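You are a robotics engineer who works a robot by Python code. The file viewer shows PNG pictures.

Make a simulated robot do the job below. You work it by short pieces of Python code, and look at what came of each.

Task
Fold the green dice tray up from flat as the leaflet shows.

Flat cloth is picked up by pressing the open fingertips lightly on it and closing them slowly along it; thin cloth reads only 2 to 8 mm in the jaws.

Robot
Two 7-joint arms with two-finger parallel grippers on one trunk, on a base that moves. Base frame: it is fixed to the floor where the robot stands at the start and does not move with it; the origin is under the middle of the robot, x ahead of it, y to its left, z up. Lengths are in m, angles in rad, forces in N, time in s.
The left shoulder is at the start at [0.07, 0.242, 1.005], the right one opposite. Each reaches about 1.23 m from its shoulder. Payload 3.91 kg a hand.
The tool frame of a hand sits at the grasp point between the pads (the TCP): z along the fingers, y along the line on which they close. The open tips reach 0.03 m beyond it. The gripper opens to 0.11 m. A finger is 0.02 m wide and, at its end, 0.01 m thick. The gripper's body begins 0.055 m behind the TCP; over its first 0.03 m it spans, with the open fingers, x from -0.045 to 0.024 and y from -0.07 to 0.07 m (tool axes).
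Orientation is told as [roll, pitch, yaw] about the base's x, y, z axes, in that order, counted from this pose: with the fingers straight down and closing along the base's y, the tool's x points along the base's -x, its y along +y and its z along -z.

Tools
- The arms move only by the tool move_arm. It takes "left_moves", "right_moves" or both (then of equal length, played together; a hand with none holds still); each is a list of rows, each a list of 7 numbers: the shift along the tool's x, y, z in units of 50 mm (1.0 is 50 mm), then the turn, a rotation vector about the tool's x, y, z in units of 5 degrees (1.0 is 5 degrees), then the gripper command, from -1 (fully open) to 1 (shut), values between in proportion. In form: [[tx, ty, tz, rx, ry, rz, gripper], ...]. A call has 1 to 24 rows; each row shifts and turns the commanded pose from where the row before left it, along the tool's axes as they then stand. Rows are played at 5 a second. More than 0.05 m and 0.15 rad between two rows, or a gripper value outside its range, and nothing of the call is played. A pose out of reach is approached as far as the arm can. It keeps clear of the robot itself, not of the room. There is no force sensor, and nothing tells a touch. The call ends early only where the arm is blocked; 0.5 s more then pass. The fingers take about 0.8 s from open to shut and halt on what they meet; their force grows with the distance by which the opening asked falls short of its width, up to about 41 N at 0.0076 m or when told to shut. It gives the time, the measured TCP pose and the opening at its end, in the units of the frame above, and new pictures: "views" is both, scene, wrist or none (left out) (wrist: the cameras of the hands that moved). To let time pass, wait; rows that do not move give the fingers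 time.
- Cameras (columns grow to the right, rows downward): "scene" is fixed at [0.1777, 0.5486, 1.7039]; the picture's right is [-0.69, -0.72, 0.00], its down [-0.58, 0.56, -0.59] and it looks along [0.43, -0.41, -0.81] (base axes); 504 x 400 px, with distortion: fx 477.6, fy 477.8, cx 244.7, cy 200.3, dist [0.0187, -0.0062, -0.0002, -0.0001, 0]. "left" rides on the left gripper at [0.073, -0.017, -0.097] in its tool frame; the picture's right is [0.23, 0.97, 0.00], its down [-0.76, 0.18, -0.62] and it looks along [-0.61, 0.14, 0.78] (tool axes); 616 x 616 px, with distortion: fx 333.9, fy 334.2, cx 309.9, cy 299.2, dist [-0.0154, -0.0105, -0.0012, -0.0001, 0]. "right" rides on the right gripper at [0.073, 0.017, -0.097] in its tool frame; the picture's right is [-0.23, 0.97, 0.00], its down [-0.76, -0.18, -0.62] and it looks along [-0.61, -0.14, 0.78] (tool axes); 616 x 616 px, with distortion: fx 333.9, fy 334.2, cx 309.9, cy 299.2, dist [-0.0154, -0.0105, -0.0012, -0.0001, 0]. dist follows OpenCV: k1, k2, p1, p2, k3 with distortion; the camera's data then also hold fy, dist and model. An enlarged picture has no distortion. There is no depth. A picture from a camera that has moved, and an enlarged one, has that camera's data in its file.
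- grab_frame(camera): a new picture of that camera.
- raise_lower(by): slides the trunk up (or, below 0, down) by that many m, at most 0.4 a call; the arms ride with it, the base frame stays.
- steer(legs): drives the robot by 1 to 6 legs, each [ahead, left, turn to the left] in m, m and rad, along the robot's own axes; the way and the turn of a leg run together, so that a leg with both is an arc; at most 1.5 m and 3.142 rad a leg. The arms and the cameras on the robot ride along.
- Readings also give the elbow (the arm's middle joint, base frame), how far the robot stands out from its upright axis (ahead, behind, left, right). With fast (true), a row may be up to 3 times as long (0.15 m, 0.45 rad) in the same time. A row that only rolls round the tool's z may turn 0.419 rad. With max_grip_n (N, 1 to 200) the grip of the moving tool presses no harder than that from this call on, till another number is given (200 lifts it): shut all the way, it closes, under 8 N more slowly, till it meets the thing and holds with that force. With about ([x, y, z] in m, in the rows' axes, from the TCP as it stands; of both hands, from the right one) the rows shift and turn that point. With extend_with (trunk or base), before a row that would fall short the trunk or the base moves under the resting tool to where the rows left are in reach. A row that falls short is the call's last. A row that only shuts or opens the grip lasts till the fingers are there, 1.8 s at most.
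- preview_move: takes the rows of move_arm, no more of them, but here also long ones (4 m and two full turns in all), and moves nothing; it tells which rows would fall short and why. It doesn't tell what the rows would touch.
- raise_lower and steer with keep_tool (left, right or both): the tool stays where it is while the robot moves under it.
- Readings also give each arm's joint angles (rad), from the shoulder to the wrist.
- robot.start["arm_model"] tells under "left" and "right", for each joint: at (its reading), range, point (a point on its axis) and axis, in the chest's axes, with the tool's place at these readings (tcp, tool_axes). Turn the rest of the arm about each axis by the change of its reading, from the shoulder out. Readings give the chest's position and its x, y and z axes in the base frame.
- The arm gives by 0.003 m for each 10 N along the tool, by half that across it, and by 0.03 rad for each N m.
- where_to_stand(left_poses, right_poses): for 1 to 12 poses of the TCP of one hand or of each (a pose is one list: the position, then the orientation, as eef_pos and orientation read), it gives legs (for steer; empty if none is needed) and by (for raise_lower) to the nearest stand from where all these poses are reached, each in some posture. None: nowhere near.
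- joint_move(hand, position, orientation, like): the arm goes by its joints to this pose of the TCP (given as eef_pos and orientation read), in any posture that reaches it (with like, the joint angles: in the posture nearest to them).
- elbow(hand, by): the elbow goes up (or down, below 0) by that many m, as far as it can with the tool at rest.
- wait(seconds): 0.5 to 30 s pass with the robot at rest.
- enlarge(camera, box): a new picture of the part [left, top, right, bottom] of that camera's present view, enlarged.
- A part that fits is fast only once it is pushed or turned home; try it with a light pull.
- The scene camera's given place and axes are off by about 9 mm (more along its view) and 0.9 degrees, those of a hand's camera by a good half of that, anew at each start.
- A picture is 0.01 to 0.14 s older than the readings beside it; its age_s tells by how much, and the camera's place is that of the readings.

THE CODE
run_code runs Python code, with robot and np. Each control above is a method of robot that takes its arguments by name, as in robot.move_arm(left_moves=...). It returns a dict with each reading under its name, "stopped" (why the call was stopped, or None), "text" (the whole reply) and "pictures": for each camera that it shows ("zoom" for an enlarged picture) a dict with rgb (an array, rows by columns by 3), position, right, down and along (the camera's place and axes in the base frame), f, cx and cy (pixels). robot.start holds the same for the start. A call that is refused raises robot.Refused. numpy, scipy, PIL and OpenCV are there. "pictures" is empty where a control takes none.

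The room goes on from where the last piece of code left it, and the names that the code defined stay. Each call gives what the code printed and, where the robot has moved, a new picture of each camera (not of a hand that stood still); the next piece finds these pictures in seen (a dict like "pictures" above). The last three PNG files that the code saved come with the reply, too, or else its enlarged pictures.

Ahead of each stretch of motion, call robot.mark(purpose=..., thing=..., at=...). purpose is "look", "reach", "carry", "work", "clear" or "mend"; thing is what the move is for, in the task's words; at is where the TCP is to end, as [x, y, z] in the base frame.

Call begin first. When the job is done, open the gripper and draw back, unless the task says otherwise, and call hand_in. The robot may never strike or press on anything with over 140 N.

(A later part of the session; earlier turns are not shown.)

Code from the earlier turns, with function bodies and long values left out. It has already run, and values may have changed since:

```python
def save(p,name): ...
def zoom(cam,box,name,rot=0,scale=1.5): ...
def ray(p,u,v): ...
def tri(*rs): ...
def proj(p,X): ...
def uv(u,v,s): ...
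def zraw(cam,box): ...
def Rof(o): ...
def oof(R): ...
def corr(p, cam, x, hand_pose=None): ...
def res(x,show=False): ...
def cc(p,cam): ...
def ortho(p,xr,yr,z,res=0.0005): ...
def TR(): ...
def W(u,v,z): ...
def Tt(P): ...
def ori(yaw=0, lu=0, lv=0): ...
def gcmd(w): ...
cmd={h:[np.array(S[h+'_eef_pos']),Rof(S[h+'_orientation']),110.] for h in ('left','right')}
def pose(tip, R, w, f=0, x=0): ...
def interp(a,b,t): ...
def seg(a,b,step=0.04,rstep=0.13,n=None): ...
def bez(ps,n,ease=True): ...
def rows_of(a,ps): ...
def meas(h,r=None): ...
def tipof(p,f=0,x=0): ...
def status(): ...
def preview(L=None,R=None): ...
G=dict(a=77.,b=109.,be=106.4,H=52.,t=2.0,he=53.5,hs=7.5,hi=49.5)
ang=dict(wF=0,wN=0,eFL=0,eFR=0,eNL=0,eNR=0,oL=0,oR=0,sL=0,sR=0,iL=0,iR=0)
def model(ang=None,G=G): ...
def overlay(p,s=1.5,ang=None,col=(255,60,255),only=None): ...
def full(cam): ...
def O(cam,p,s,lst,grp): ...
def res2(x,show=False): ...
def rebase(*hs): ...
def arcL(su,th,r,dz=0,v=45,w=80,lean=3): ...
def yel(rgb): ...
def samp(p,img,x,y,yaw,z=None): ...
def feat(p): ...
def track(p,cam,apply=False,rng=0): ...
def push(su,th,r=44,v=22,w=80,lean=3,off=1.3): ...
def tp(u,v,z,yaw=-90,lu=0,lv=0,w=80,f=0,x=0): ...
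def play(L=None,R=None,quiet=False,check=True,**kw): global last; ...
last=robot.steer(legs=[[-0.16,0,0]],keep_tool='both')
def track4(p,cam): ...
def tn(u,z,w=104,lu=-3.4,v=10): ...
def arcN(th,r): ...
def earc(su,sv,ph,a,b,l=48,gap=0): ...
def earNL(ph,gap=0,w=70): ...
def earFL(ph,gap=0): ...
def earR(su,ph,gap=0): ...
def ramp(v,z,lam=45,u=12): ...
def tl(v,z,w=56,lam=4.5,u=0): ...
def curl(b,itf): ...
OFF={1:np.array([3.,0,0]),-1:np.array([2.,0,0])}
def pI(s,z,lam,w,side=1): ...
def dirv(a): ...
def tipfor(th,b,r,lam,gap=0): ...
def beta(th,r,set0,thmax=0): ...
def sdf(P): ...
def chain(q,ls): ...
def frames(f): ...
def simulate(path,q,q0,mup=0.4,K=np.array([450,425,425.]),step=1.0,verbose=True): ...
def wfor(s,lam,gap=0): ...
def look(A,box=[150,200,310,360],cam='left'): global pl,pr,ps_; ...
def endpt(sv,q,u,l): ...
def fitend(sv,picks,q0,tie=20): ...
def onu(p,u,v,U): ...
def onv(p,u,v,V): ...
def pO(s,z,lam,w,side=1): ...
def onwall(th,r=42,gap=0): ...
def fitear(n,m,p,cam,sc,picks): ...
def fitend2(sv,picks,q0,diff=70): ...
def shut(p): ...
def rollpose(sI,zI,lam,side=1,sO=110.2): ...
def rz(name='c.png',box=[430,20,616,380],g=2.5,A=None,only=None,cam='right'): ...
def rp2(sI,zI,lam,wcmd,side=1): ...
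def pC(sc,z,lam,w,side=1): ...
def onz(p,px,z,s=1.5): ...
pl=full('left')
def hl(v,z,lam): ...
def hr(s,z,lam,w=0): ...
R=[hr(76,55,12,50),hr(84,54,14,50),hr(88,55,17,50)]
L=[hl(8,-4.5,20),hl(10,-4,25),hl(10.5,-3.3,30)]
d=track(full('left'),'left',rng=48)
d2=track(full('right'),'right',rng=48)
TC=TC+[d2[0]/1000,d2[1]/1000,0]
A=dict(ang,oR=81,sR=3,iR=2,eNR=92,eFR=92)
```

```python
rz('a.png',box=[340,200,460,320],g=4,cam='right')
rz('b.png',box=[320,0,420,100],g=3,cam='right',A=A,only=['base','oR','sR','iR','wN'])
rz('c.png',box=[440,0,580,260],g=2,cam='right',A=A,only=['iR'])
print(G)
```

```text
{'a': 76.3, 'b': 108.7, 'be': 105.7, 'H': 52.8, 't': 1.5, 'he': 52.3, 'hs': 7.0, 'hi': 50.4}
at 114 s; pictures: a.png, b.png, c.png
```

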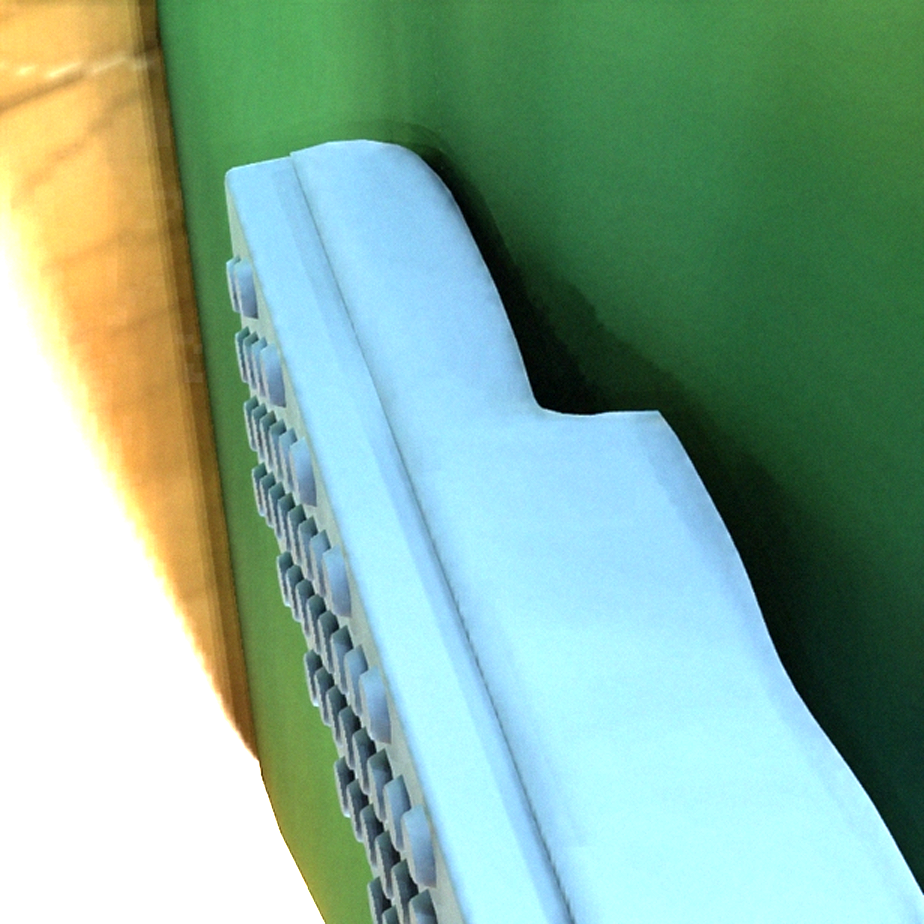

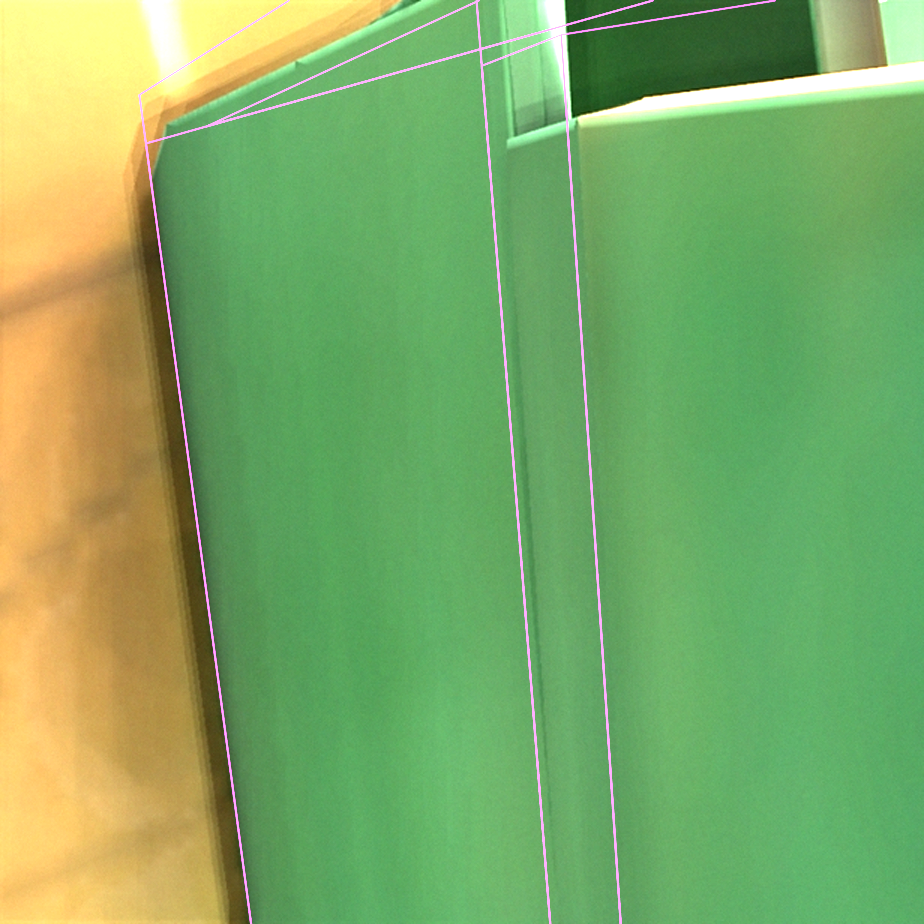

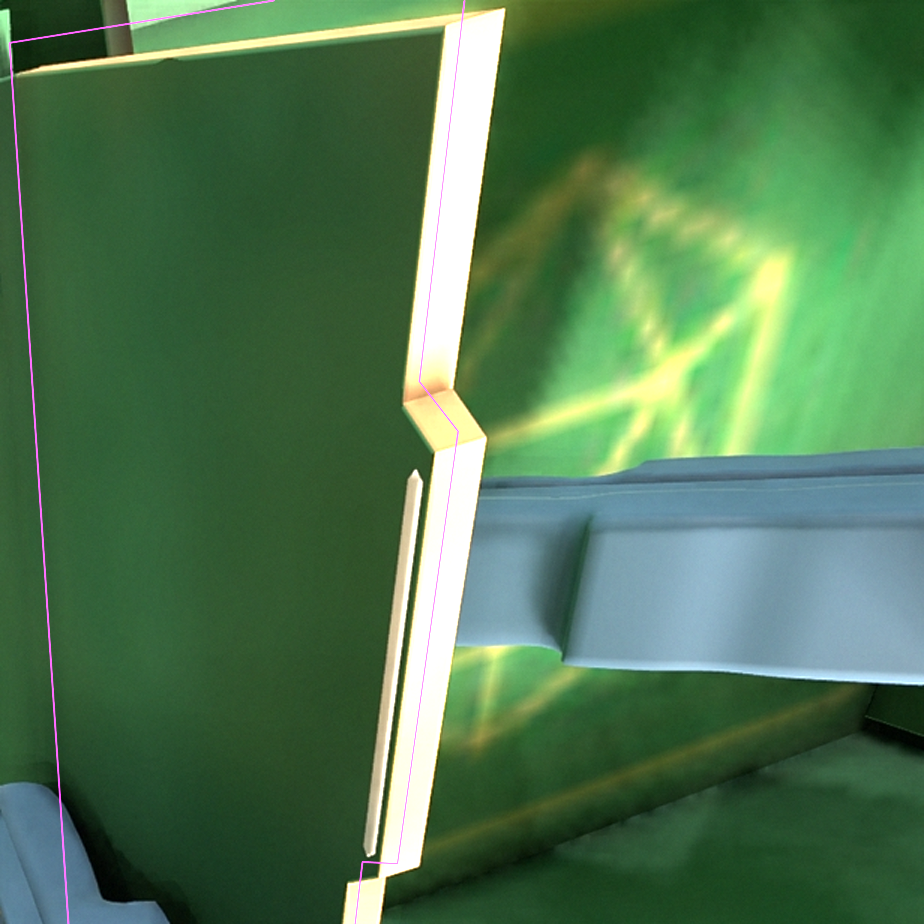

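```python
FP=np.array([[0,0],[0,6],[.3,7.5],[1.2,8.8],[2.5,9.7],[4,10.2],[19,10.2],[20,15],[70,17],[85,17],[85,0.]])
R2=[(128.3,54.7,17,50),(129,64,18,50),(126,73,19,50),(118,78.5,20,50),(107,79.5,20,50),(96,77.5,20,50),(85,73.5,19,50),(74,68,16.5,50),(65,59,12,51),(61.5,49,6,51),(62.5,39,1.5,47.5),(66,30.5,0,43.5),(71.5,23,0,38),(78.5,16.5,-0.5,31),(86,12.5,-1,23.5),(93,11.5,-1,16),(99,11.5,-1,10),(104,12,0,2)]
for mu,ds,dz in ((1.0,0,0),(0.6,2,-2),(1.0,-2,2)):
    print('mu',mu,ds,dz);simulate([(p[0]+ds,p[1]+dz,p[2],p[3]) for p in R2],[83,1,1],[58,2,2],mu)
```

```text
mu 1.0 0 0
[129.  64.  18.  50.] th,b1,b2 [79.  7.  5.] psi 90 [('I', 10, '2.0N')]
[126.  73.  19.  50.] th,b1,b2 [80.  9.  7.] psi 95 [('I', 19, '1.8N')]
[118.  78.  20.  50.] th,b1,b2 [84. 11.  9.] psi 103 [('I', 24, '2.0N')]
[107.  80.  20.  50.] th,b1,b2 [89. 14. 11.] psi 113 [('I', 25, '3.1N')]
[96. 78. 20. 50.] th,b1,b2 [91. 22. 17.] psi 130 [('I', 26, '4.7N')]
[85. 74. 19. 50.] th,b1,b2 [91. 34. 23.] psi 148 [('I', 31, '5.0N')]
[74. 68. 16. 50.] th,b1,b2 [91. 47. 25.] psi 163 [('I', 36, '5.8N')]
[65. 59. 12. 51.] th,b1,b2 [91. 59. 28.] psi 177 [('I', 37, '7.9N')]
[62. 49.  6. 51.] th,b1,b2 [88. 65. 38.] psi 191 [('I', 44, '5.3N')]
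[62. 39.  2. 48.] th,b1,b2 [89. 68. 44.] psi 202 [('I', 45, '11.5N'), ('O', -22, '2.7N')]
[66. 30.  0. 44.] th,b1,b2 [90. 74. 50.] psi 214 [('I', 45, '10.2N'), ('O', -7, '4.7N')]
[72. 23.  0. 38.] th,b1,b2 [89. 76. 59.] psi 224 [('I', 45, '11.8N'), ('O', -7, '7.3N')]
[78. 16. -0. 31.] th,b1,b2 [90. 80. 67.] psi 237 [('I', 45, '12.8N'), ('O', -7, '4.2N')]
[86. 12. -1. 24.] th,b1,b2 [90. 81. 77.] psi 248 [('I', 44, '11.3N'), ('O', -7, '6.0N')]
[93. 12. -1. 16.] th,b1,b2 [90. 79. 88.] psi 258 [('I', 43, '9.7N'), ('O', -7, '8.4N')]
[99. 12. -1. 10.] th,b1,b2 [90. 75. 97.] psi 262 [('I', 41, '20.4N'), ('O', -7, '11.2N')]
[104.  12.   0.   2.] th,b1,b2 [ 90.  73. 107.] psi 270 [('I', 41, '17.6N'), ('O', -39, '21.0N'), ('O', -3, '1.8N')]
mu 0.6 2 -2
[131.  62.  18.  50.] th,b1,b2 [77.  7.  5.] psi 89 [('I', 9, '2.0N')]
[128.  71.  19.  50.] th,b1,b2 [79.  8.  6.] psi 93 [('I', 17, '2.0N')]
[120.  76.  20.  50.] th,b1,b2 [83. 11.  8.] psi 102 [('I', 22, '2.1N')]
[109.  78.  20.  50.] th,b1,b2 [89. 13. 10.] psi 111 [('I', 22, '2.8N')]
[98. 76. 20. 50.] th,b1,b2 [91. 22. 17.] psi 129 [('I', 23, '5.0N')]
[87. 72. 19. 50.] th,b1,b2 [91. 35. 24.] psi 149 [('I', 28, '5.7N')]
[76. 66. 16. 50.] th,b1,b2 [91. 49. 25.] psi 164 [('I', 28, '6.2N')]
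[67. 57. 12. 51.] th,b1,b2 [91. 61. 27.] psi 179 [('I', 35, '9.3N')]
[64. 47.  6. 51.] th,b1,b2 [87. 69. 38.] psi 194 [('I', 43, '4.9N')]
[64. 37.  2. 48.] th,b1,b2 [87. 71. 47.] psi 205 [('I', 45, '8.0N'), ('O', -7, '2.9N')]
[68. 28.  0. 44.] th,b1,b2 [89. 77. 52.] psi 217 [('I', 44, '8.6N')]
[74. 21.  0. 38.] th,b1,b2 [87. 75. 62.] psi 225 [('I', 46, '15.3N'), ('O', -7, '6.0N')]
[80. 14. -0. 31.] th,b1,b2 [88. 78. 72.] psi 238 [('I', 47, '13.3N'), ('O', -7, '4.7N')]
[88. 10. -1. 24.] th,b1,b2 [88. 81. 80.] psi 249 [('I', 46, '11.5N'), ('O', -7, '6.3N')]
[95. 10. -1. 16.] th,b1,b2 [88. 80. 91.] psi 259 [('I', 46, '9.6N'), ('O', -7, '7.7N')]
[101.  10.  -1.  10.] th,b1,b2 [ 88.  75. 100.] psi 263 [('I', 43, '20.2N'), ('O', -7, '7.7N')]
[106.  10.   0.   2.] th,b1,b2 [ 89.  76. 105.] psi 270 [('I', -4, '4.1N'), ('I', 42, '23.4N'), ('O', -7, '15.4N')]
mu 1.0 -2 2
[127.  66.  18.  50.] th,b1,b2 [80.  8.  5.] psi 93 [('I', 11, '2.3N')]
[124.  75.  19.  50.] th,b1,b2 [80. 10.  8.] psi 98 [('I', 20, '2.3N')]
[116.  80.  20.  50.] th,b1,b2 [84. 11.  9.] psi 105 [('I', 26, '2.0N')]
[105.  82.  20.  50.] th,b1,b2 [90. 14. 11.] psi 114 [('I', 27, '2.2N')]
[94. 80. 20. 50.] th,b1,b2 [91. 22. 17.] psi 131 [('I', 29, '4.4N')]
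[83. 76. 19. 50.] th,b1,b2 [91. 33. 24.] psi 147 [('I', 34, '4.6N')]
[72. 70. 16. 50.] th,b1,b2 [91. 45. 26.] psi 161 [('I', 39, '4.4N')]
[63. 61. 12. 51.] th,b1,b2 [91. 57. 27.] psi 175 [('I', 40, '7.2N')]
[60. 51.  6. 51.] th,b1,b2 [91. 65. 31.] psi 187 [('I', 43, '9.0N')]
[60. 41.  2. 48.] th,b1,b2 [91. 69. 38.] psi 199 [('I', 44, '11.8N'), ('O', -20, '8.6N')]
[64. 32.  0. 44.] th,b1,b2 [91. 71. 49.] psi 211 [('I', 45, '10.4N'), ('O', -27, '11.3N')]
[70. 25.  0. 38.] th,b1,b2 [90. 75. 57.] psi 222 [('I', 45, '9.7N'), ('O', -34, '13.0N')]
[76. 18. -0. 31.] th,b1,b2 [91. 75. 69.] psi 235 [('I', 45, '8.9N'), ('O', -39, '12.8N')]
[84. 14. -1. 24.] th,b1,b2 [91. 77. 78.] psi 246 [('I', 43, '9.5N'), ('O', -7, '13.3N')]
[91. 14. -1. 16.] th,b1,b2 [91. 72. 93.] psi 256 [('I', 43, '9.1N'), ('O', -7, '15.9N')]
[97. 14. -1. 10.] th,b1,b2 [91. 73. 98.] psi 262 [('I', 41, '14.2N'), ('O', -7, '16.0N')]
[102.  14.   0.   2.] th,b1,b2 [ 91.  70. 109.] psi 270 [('I', 41, '10.8N'), ('O', -39, '29.6N'), ('O', -3, '8.4N')]
at 114 s; pictures: none, as the robot has not moved
```

```python
OFF[-1]=np.array([1.,-0.5,1.5])
R=[hr(*p) for p in R2[1:7]]
robot.mark(purpose='work',thing='right inner flap of the dice tray',at=list(map(float,R[-1][0])))
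play(R=R)
print(tipof(meas('right'),1),tipof(meas('right'),-1))
A=dict(ang,oR=91,sR=34,iR=23,eNR=92,eFR=92);look(A,[190,130,340,310]);d=track(pl,'left')
```

```text
left tip [  1.6 -29.9   5.3] err(mm,tray) [-0.5  0.1  8.4] rot err [-0.65 -0.75  0.32] w 0.1 q [ 1.4   1.06 -1.34  2.11  1.66 -1.16  1.3 ]
right tip [  -0.1 -106.7   65.2] err(mm,tray) [-1.1  1.7 -1.6] rot err [-0.49  0.12 -0.25] w 49.3 q [ 1.57  0.43 -1.4   1.78 -1.39  1.45 -2.06]
[  0.0065 -83.3098  72.9756] [  -0.2278 -130.0598   57.3272]
left du,dv,dyaw [ 1.13 -0.99 -0.01] ncc 0.91
at 116 s; pictures: scene, right, a.png, b.png, c.png
```

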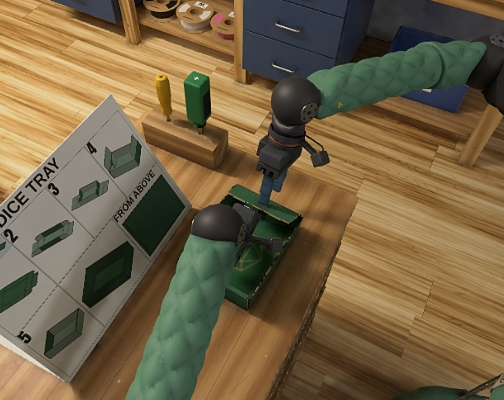

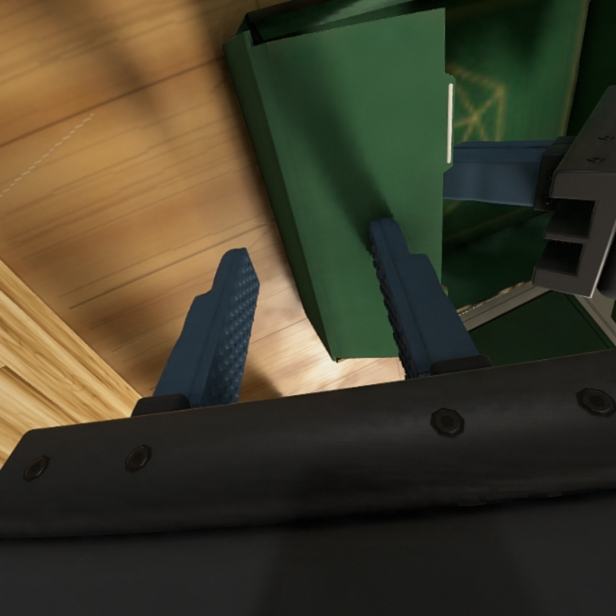

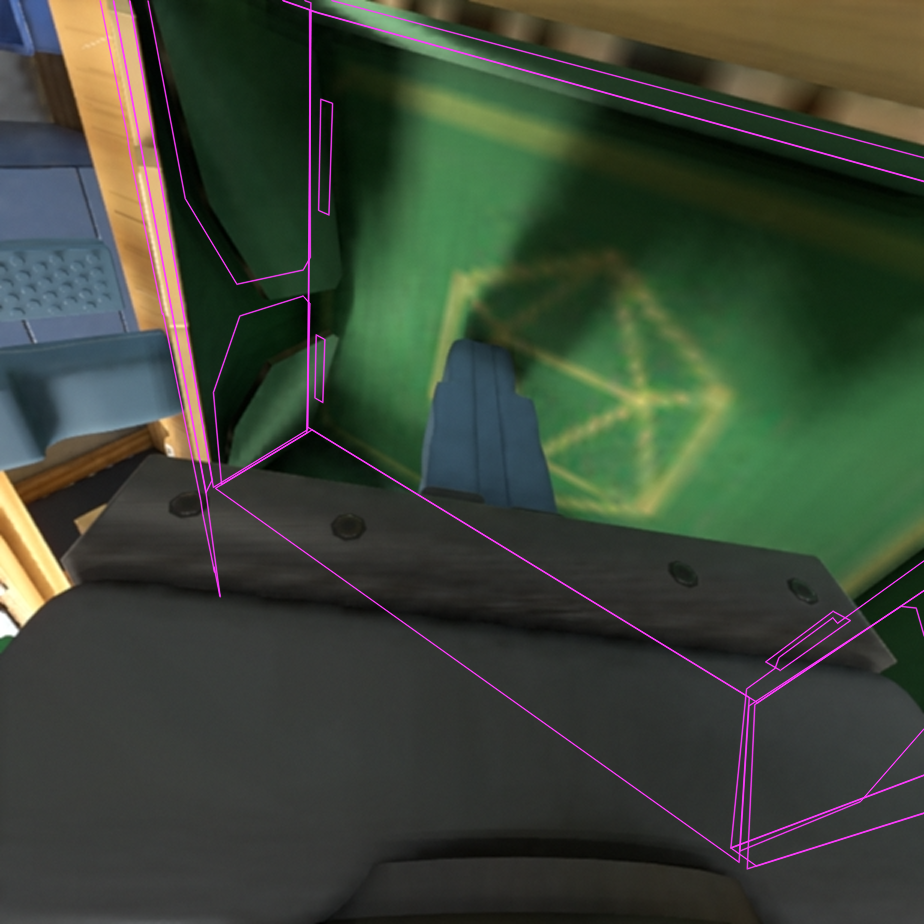

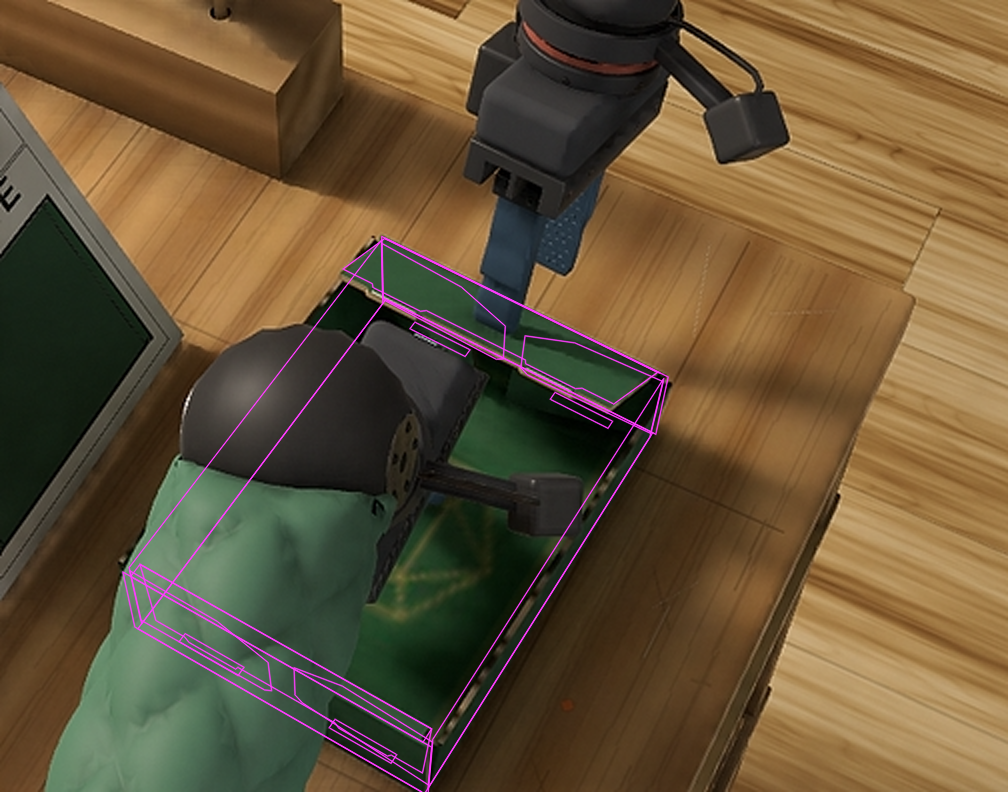

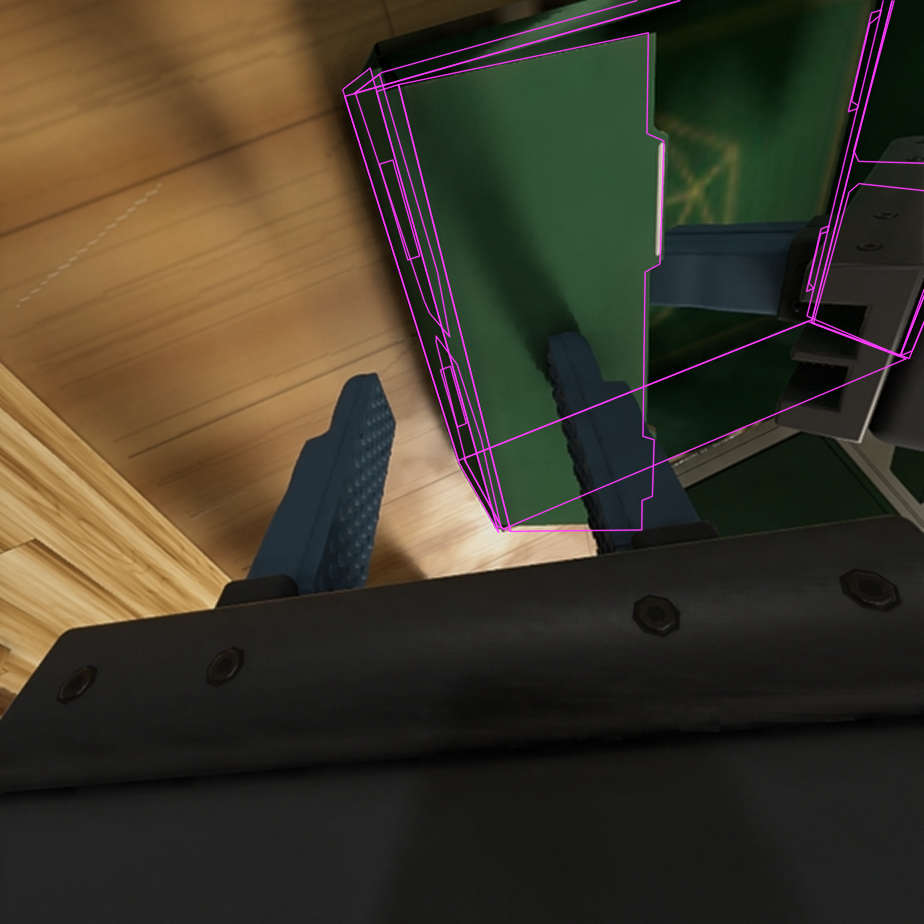

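```python
OFF[-1]=np.array([1.,0.5,1.5])
print(tipof(cmd['left']))
u0,v0,z0=tipof(cmd['left'])
def hl2(v,z,lam): return tp(u0,v,z,yaw=0,lv=lam,w=0)
L=[hl2(v0-0.2,z0+0.4,33),hl2(v0-0.4,z0+0.8,36),hl2(v0-0.6,z0+1.2,39),hl2(v0-0.8,z0+1.5,41)]
R=[hr(*p) for p in [(74,68,16.5,50),(65,59,12,52),(61.5,49,6,52),(62.5,39,1.5,48.7),(66,30.5,0,45)]]
robot.mark(purpose='work',thing='right inner flap of the dice tray',at=list(map(float,R[-1][0])))
play(L=L,R=R)
print(tipof(meas('right'),1),tipof(meas('right'),-1))
A=dict(ang,oR=89,sR=74,iR=50,eNR=92,eFR=92);look(A,[190,130,340,310]);d=track(pl,'left')
```

```text
[  1.6511 -29.7161  -3.3   ]
left tip [  2.2 -29.    7.3] err(mm,tray) [0.2 1.8 8.9] rot err [-0.59 -0.58  0.49] w 0.1 q [ 1.32  1.12 -1.31  2.12  1.72 -0.96  1.2 ]
right tip [ -0.7 -87.2  29.7] err(mm,tray) [-1.6  1.8 -2.3] rot err [ 0.    0.17 -0.13] w 45.4 q [ 1.66  0.3  -1.55  1.74 -1.48  1.6  -1.98]
[ -0.636  -64.5368  29.7001] [  -0.7423 -109.9367   29.7001]
left du,dv,dyaw [ 1.5  -1.85  0.01] ncc 0.91
at 117 s; pictures: scene, right, left, a.png, b.png, c.png
```

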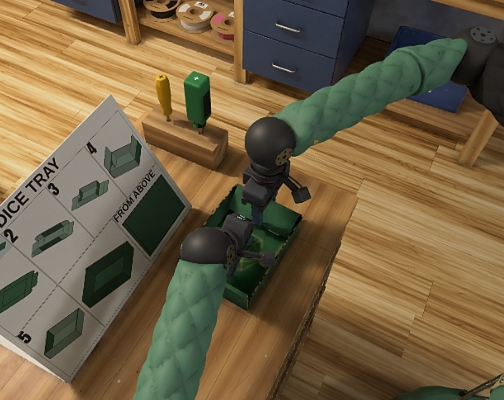

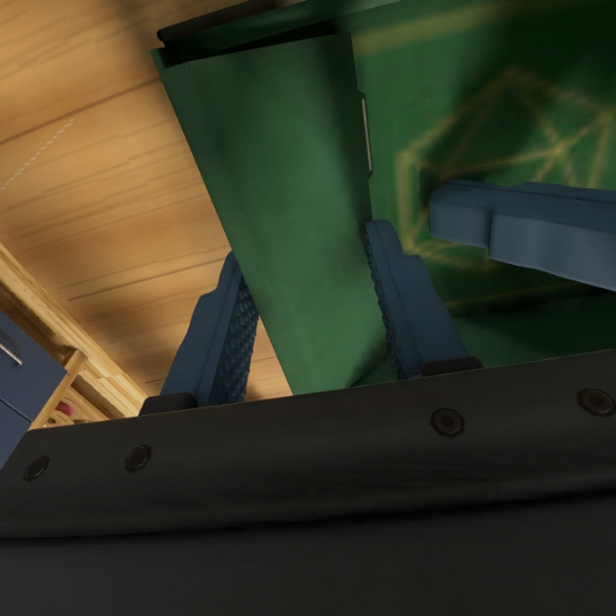

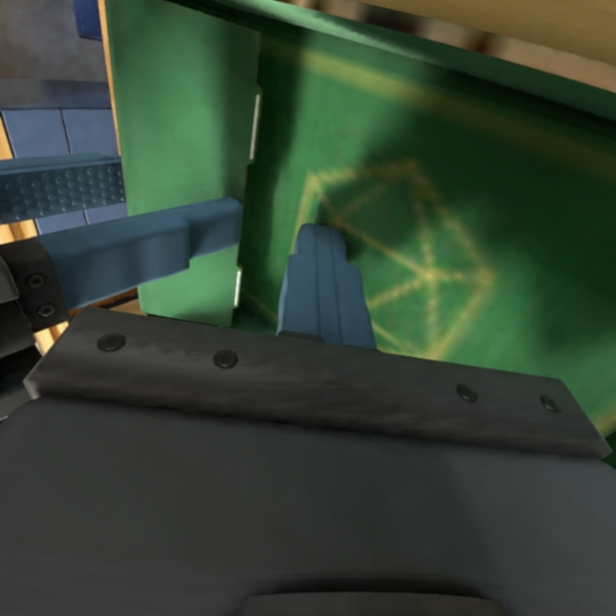

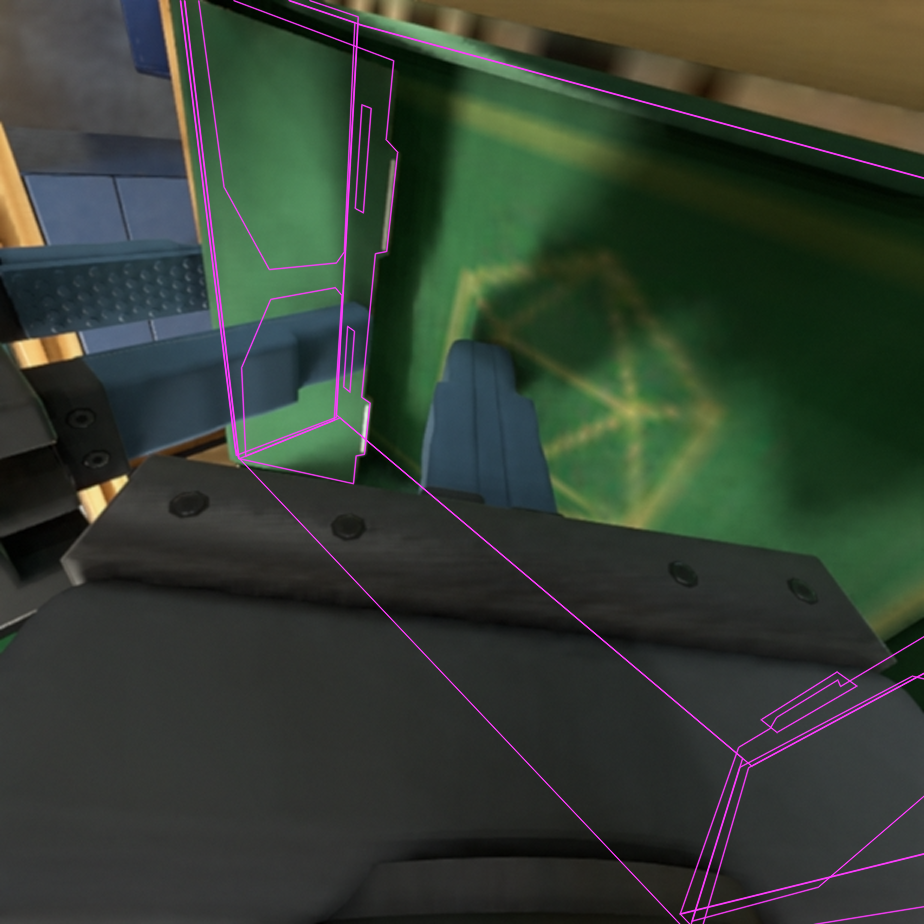

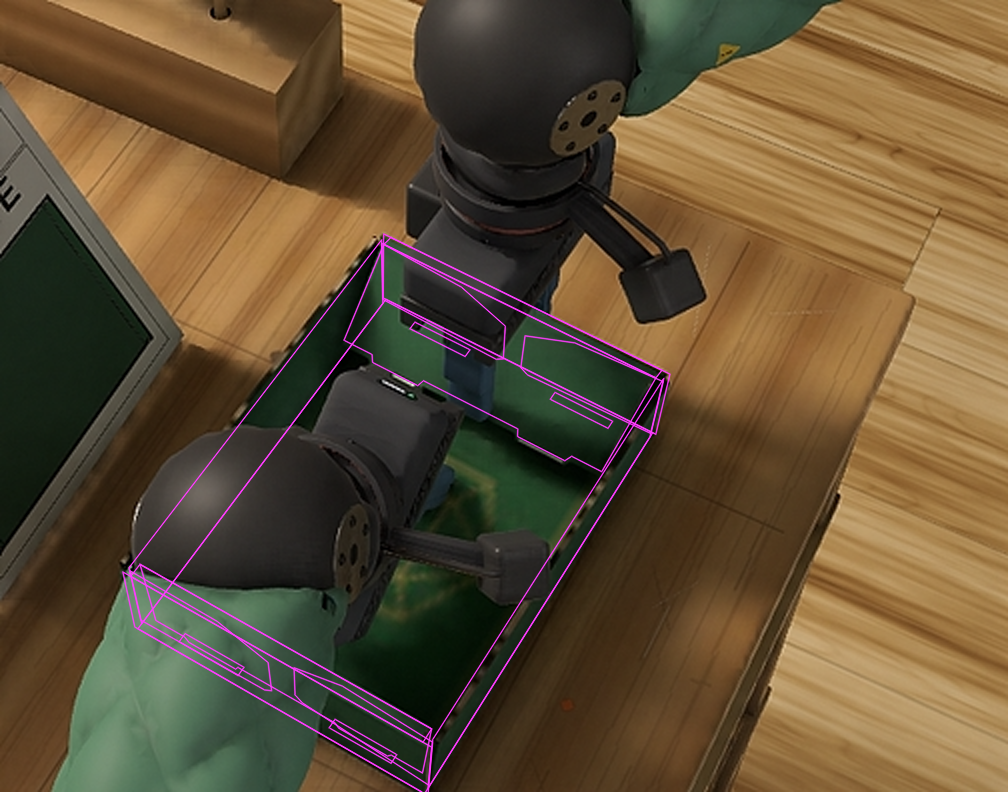

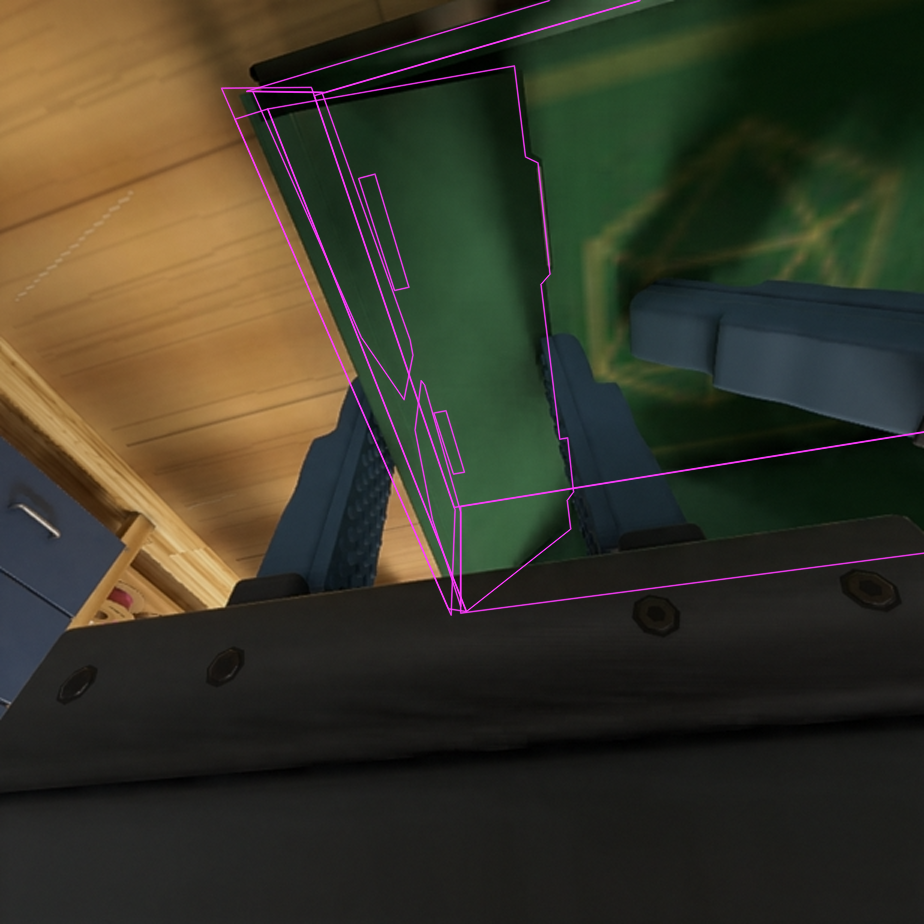

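```python
rz('a.png',box=[330,170,430,270],g=3,cam='right')
rz('b.png',box=[135,15,225,105],g=4.5,cam='right')
rz('c.png',box=[190,170,290,330],g=2.5,cam='left')
```

```text
at 117 s; pictures: a.png, b.png, c.png
```

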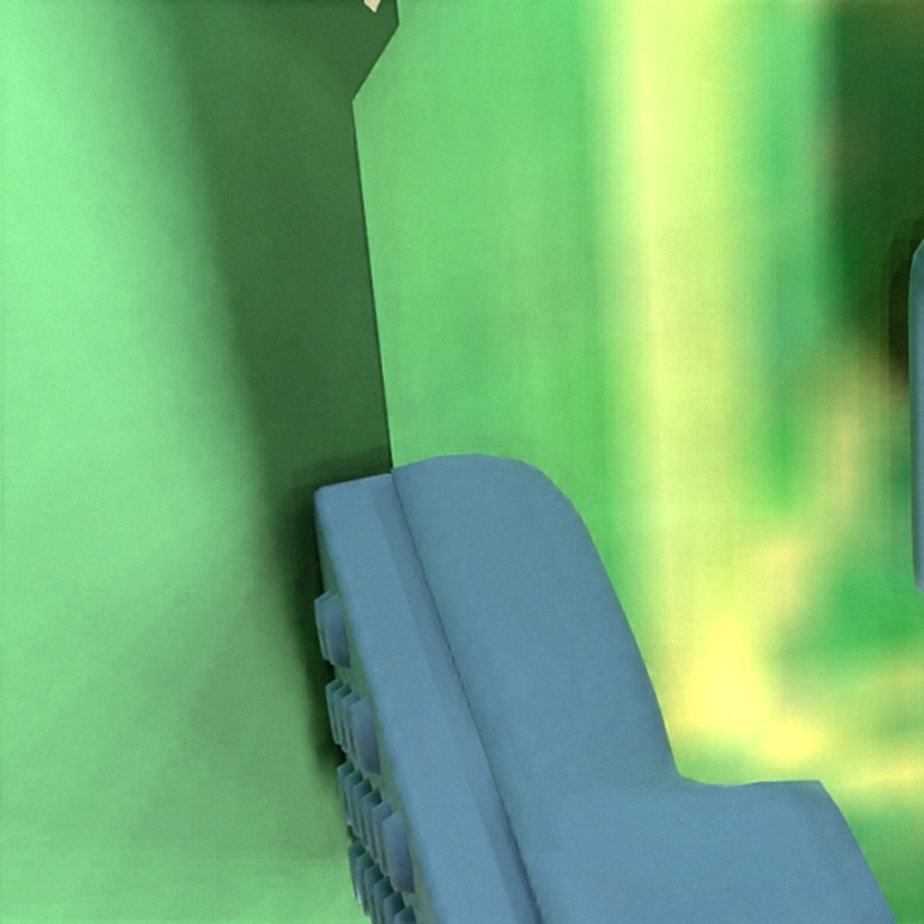

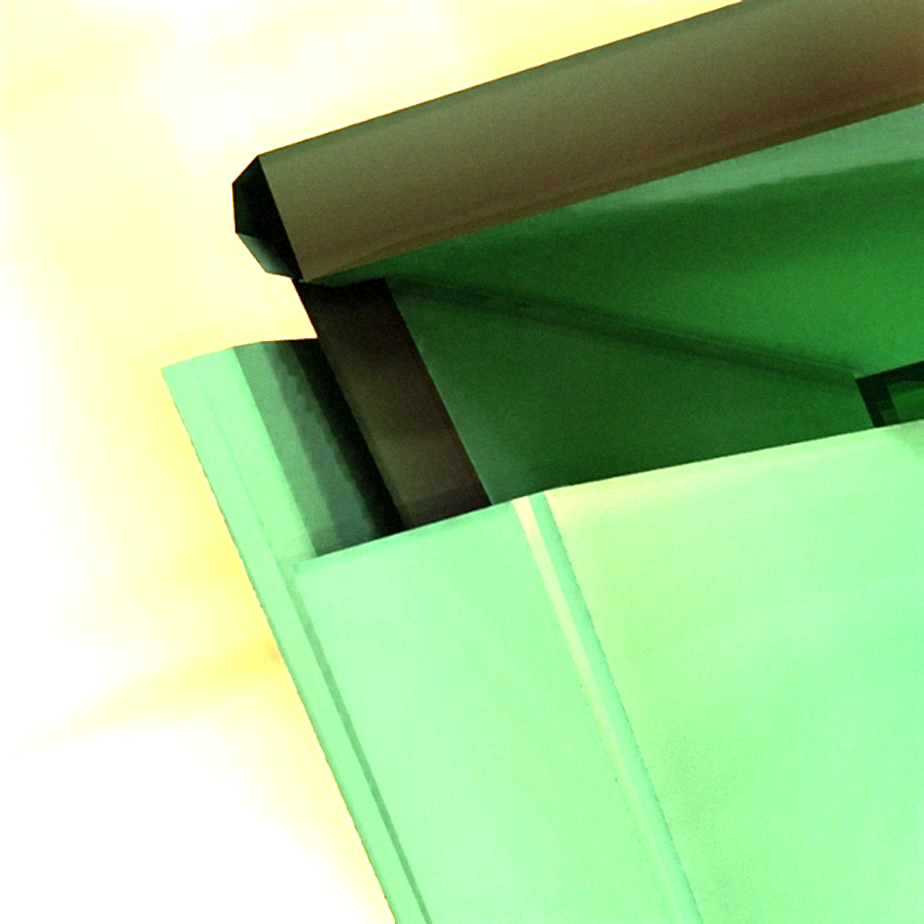

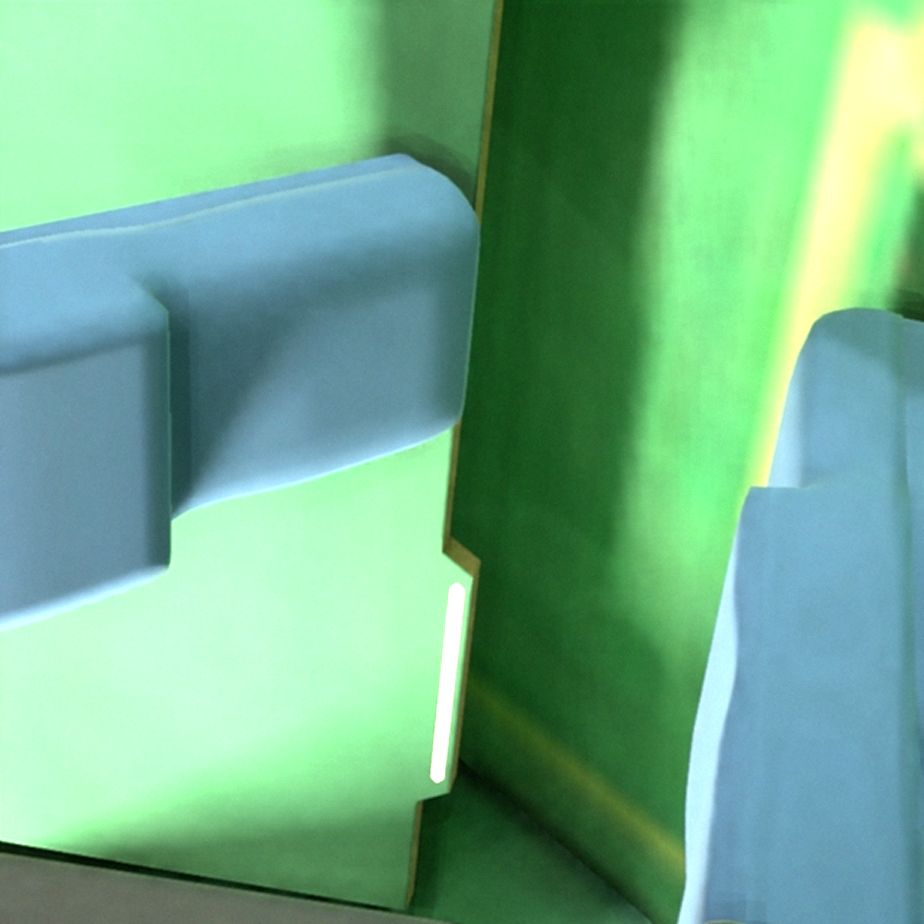

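```python
pts=[(66,30.5,0,45),(70,24.7,0,40.7),(77,19,-0.3,33.5),(84.5,15.3,-0.7,25.8),(91,13.2,-1,19),(96.2,12.3,-1,13.3),(100.5,12,-0.3,9.2),(101,12,0.3,9)]
R=[]
for i in range(1,len(pts)):
    p=hr(*pts[i]);p[2]=(pts[i][3]+pts[i-1][3])/2;R.append(p)
R[-2][2]=6;R[-1][2]=2
robot.mark(purpose='work',thing='right inner flap of the dice tray',at=list(map(float,R[-1][0])))
play(R=R)
print(tipof(meas('right'),1),tipof(meas('right'),-1))
rz('a.png',box=[190,50,290,160],g=3.5,cam='left');rz('b.png',box=[180,190,280,290],g=3,cam='left');rz('c.png',box=[170,20,290,140],g=3.5,cam='right')
```

```text
left tip [  2.2 -28.8   7.4] err(mm,tray) [0.  1.9 9. ] rot err [-0.59 -0.86  0.66] w 0.1 q [ 1.32  1.12 -1.31  2.12  1.72 -0.96  1.2 ]
right tip [  -1.2 -103.9   18.8] err(mm,tray) [-2.2  1.5  5.3] rot err [ 1.08 -0.06 -0.08] w 9.6 q [ 1.64  0.34 -1.55  1.75 -1.5   1.58 -2.  ]
[ -1.2018 -99.1207  18.9238] [  -1.2144 -108.718    18.6935]
at 119 s; pictures: scene, right, a.png, b.png, c.png
```

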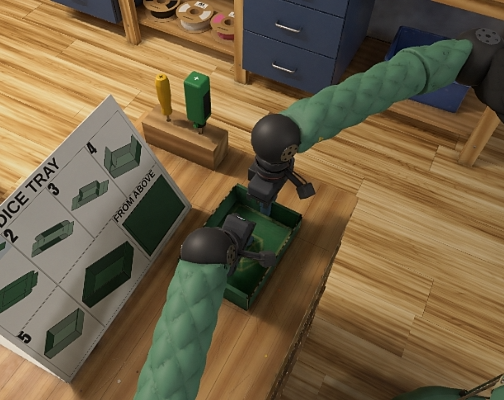

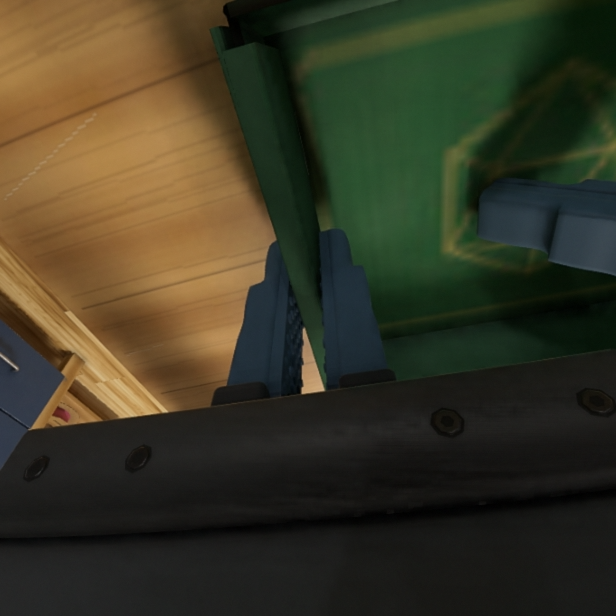

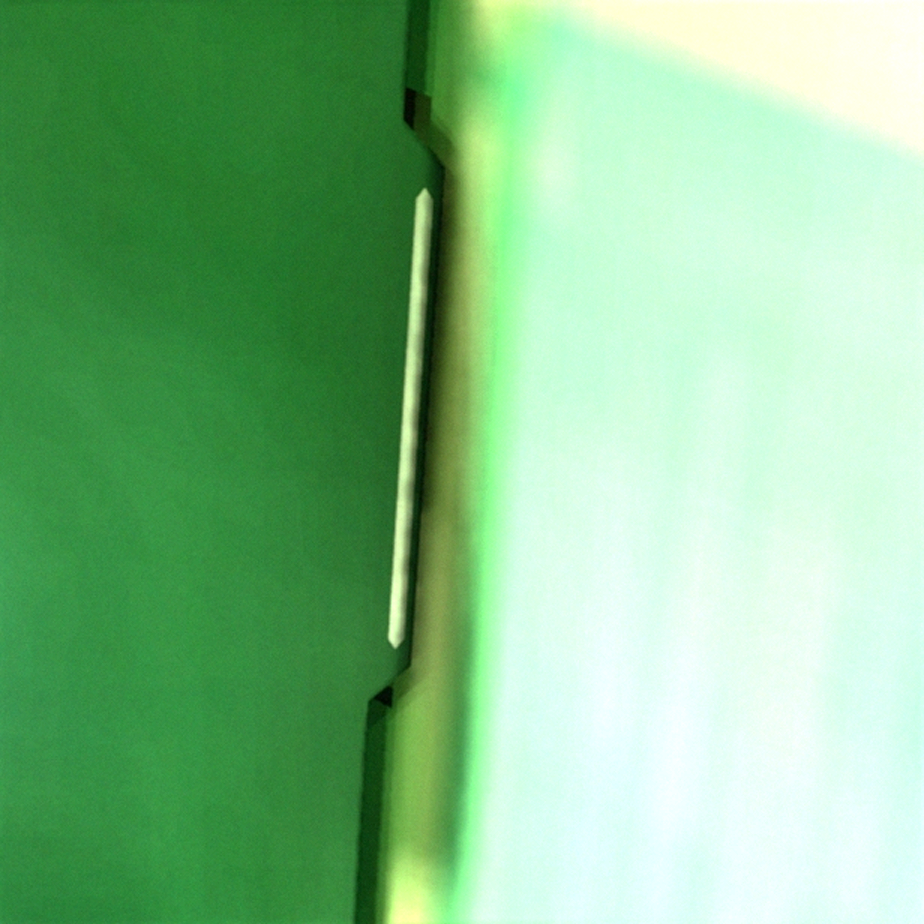

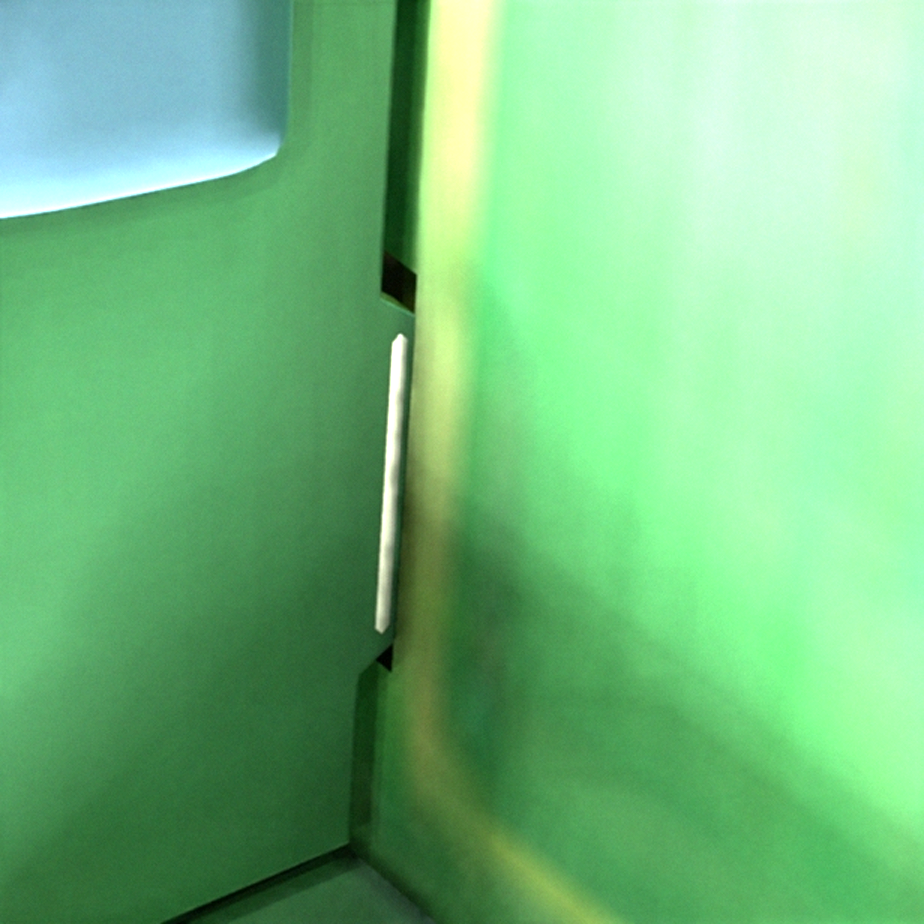

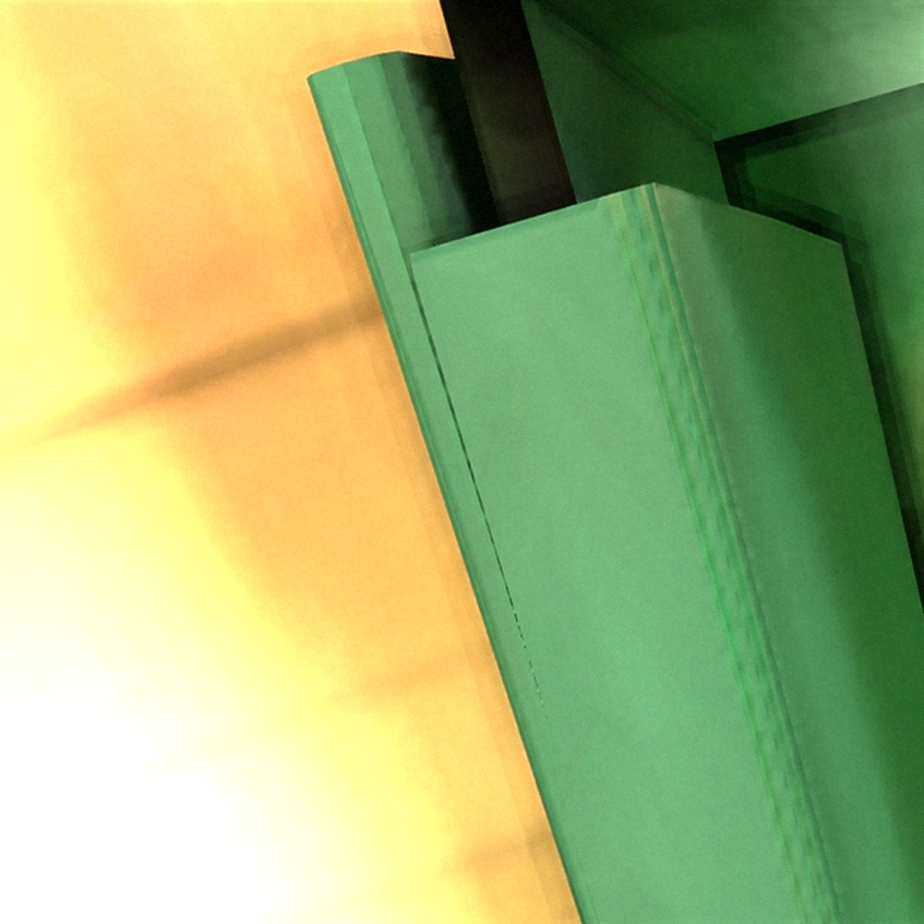

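```python
R=[hr(101.3,17,0,9),hr(101.6,21.5,-0.3,9)]
for p in R: p[2]=2
robot.mark(purpose='work',thing='right inner flap of the dice tray',at=list(map(float,R[-1][0])))
play(R=R)
print(tipof(meas('right'),1),tipof(meas('right'),-1))
rz('a.png',box=[190,50,290,160],g=3.5,cam='left');rz('b.png',box=[180,190,280,290],g=3,cam='left');rz('c.png',box=[250,60,350,220],g=3.5,cam='right')
```

```text
left tip [  2.2 -28.8   7.2] err(mm,tray) [0.1 1.9 8.9] rot err [-0.54 -0.63  0.49] w 0.1 q [ 1.32  1.12 -1.31  2.12  1.72 -0.96  1.2 ]
right tip [  -1.3 -104.5   18.7] err(mm,tray) [-2.3  2.1 -4.3] rot err [-0.04  0.   -0.19] w 8.2 q [ 1.65  0.33 -1.56  1.75 -1.5   1.59 -1.99]
[  -1.2391 -100.4034   18.6759] [  -1.2665 -108.6032   18.7251]
at 120 s; pictures: scene, a.png, b.png, c.png
```

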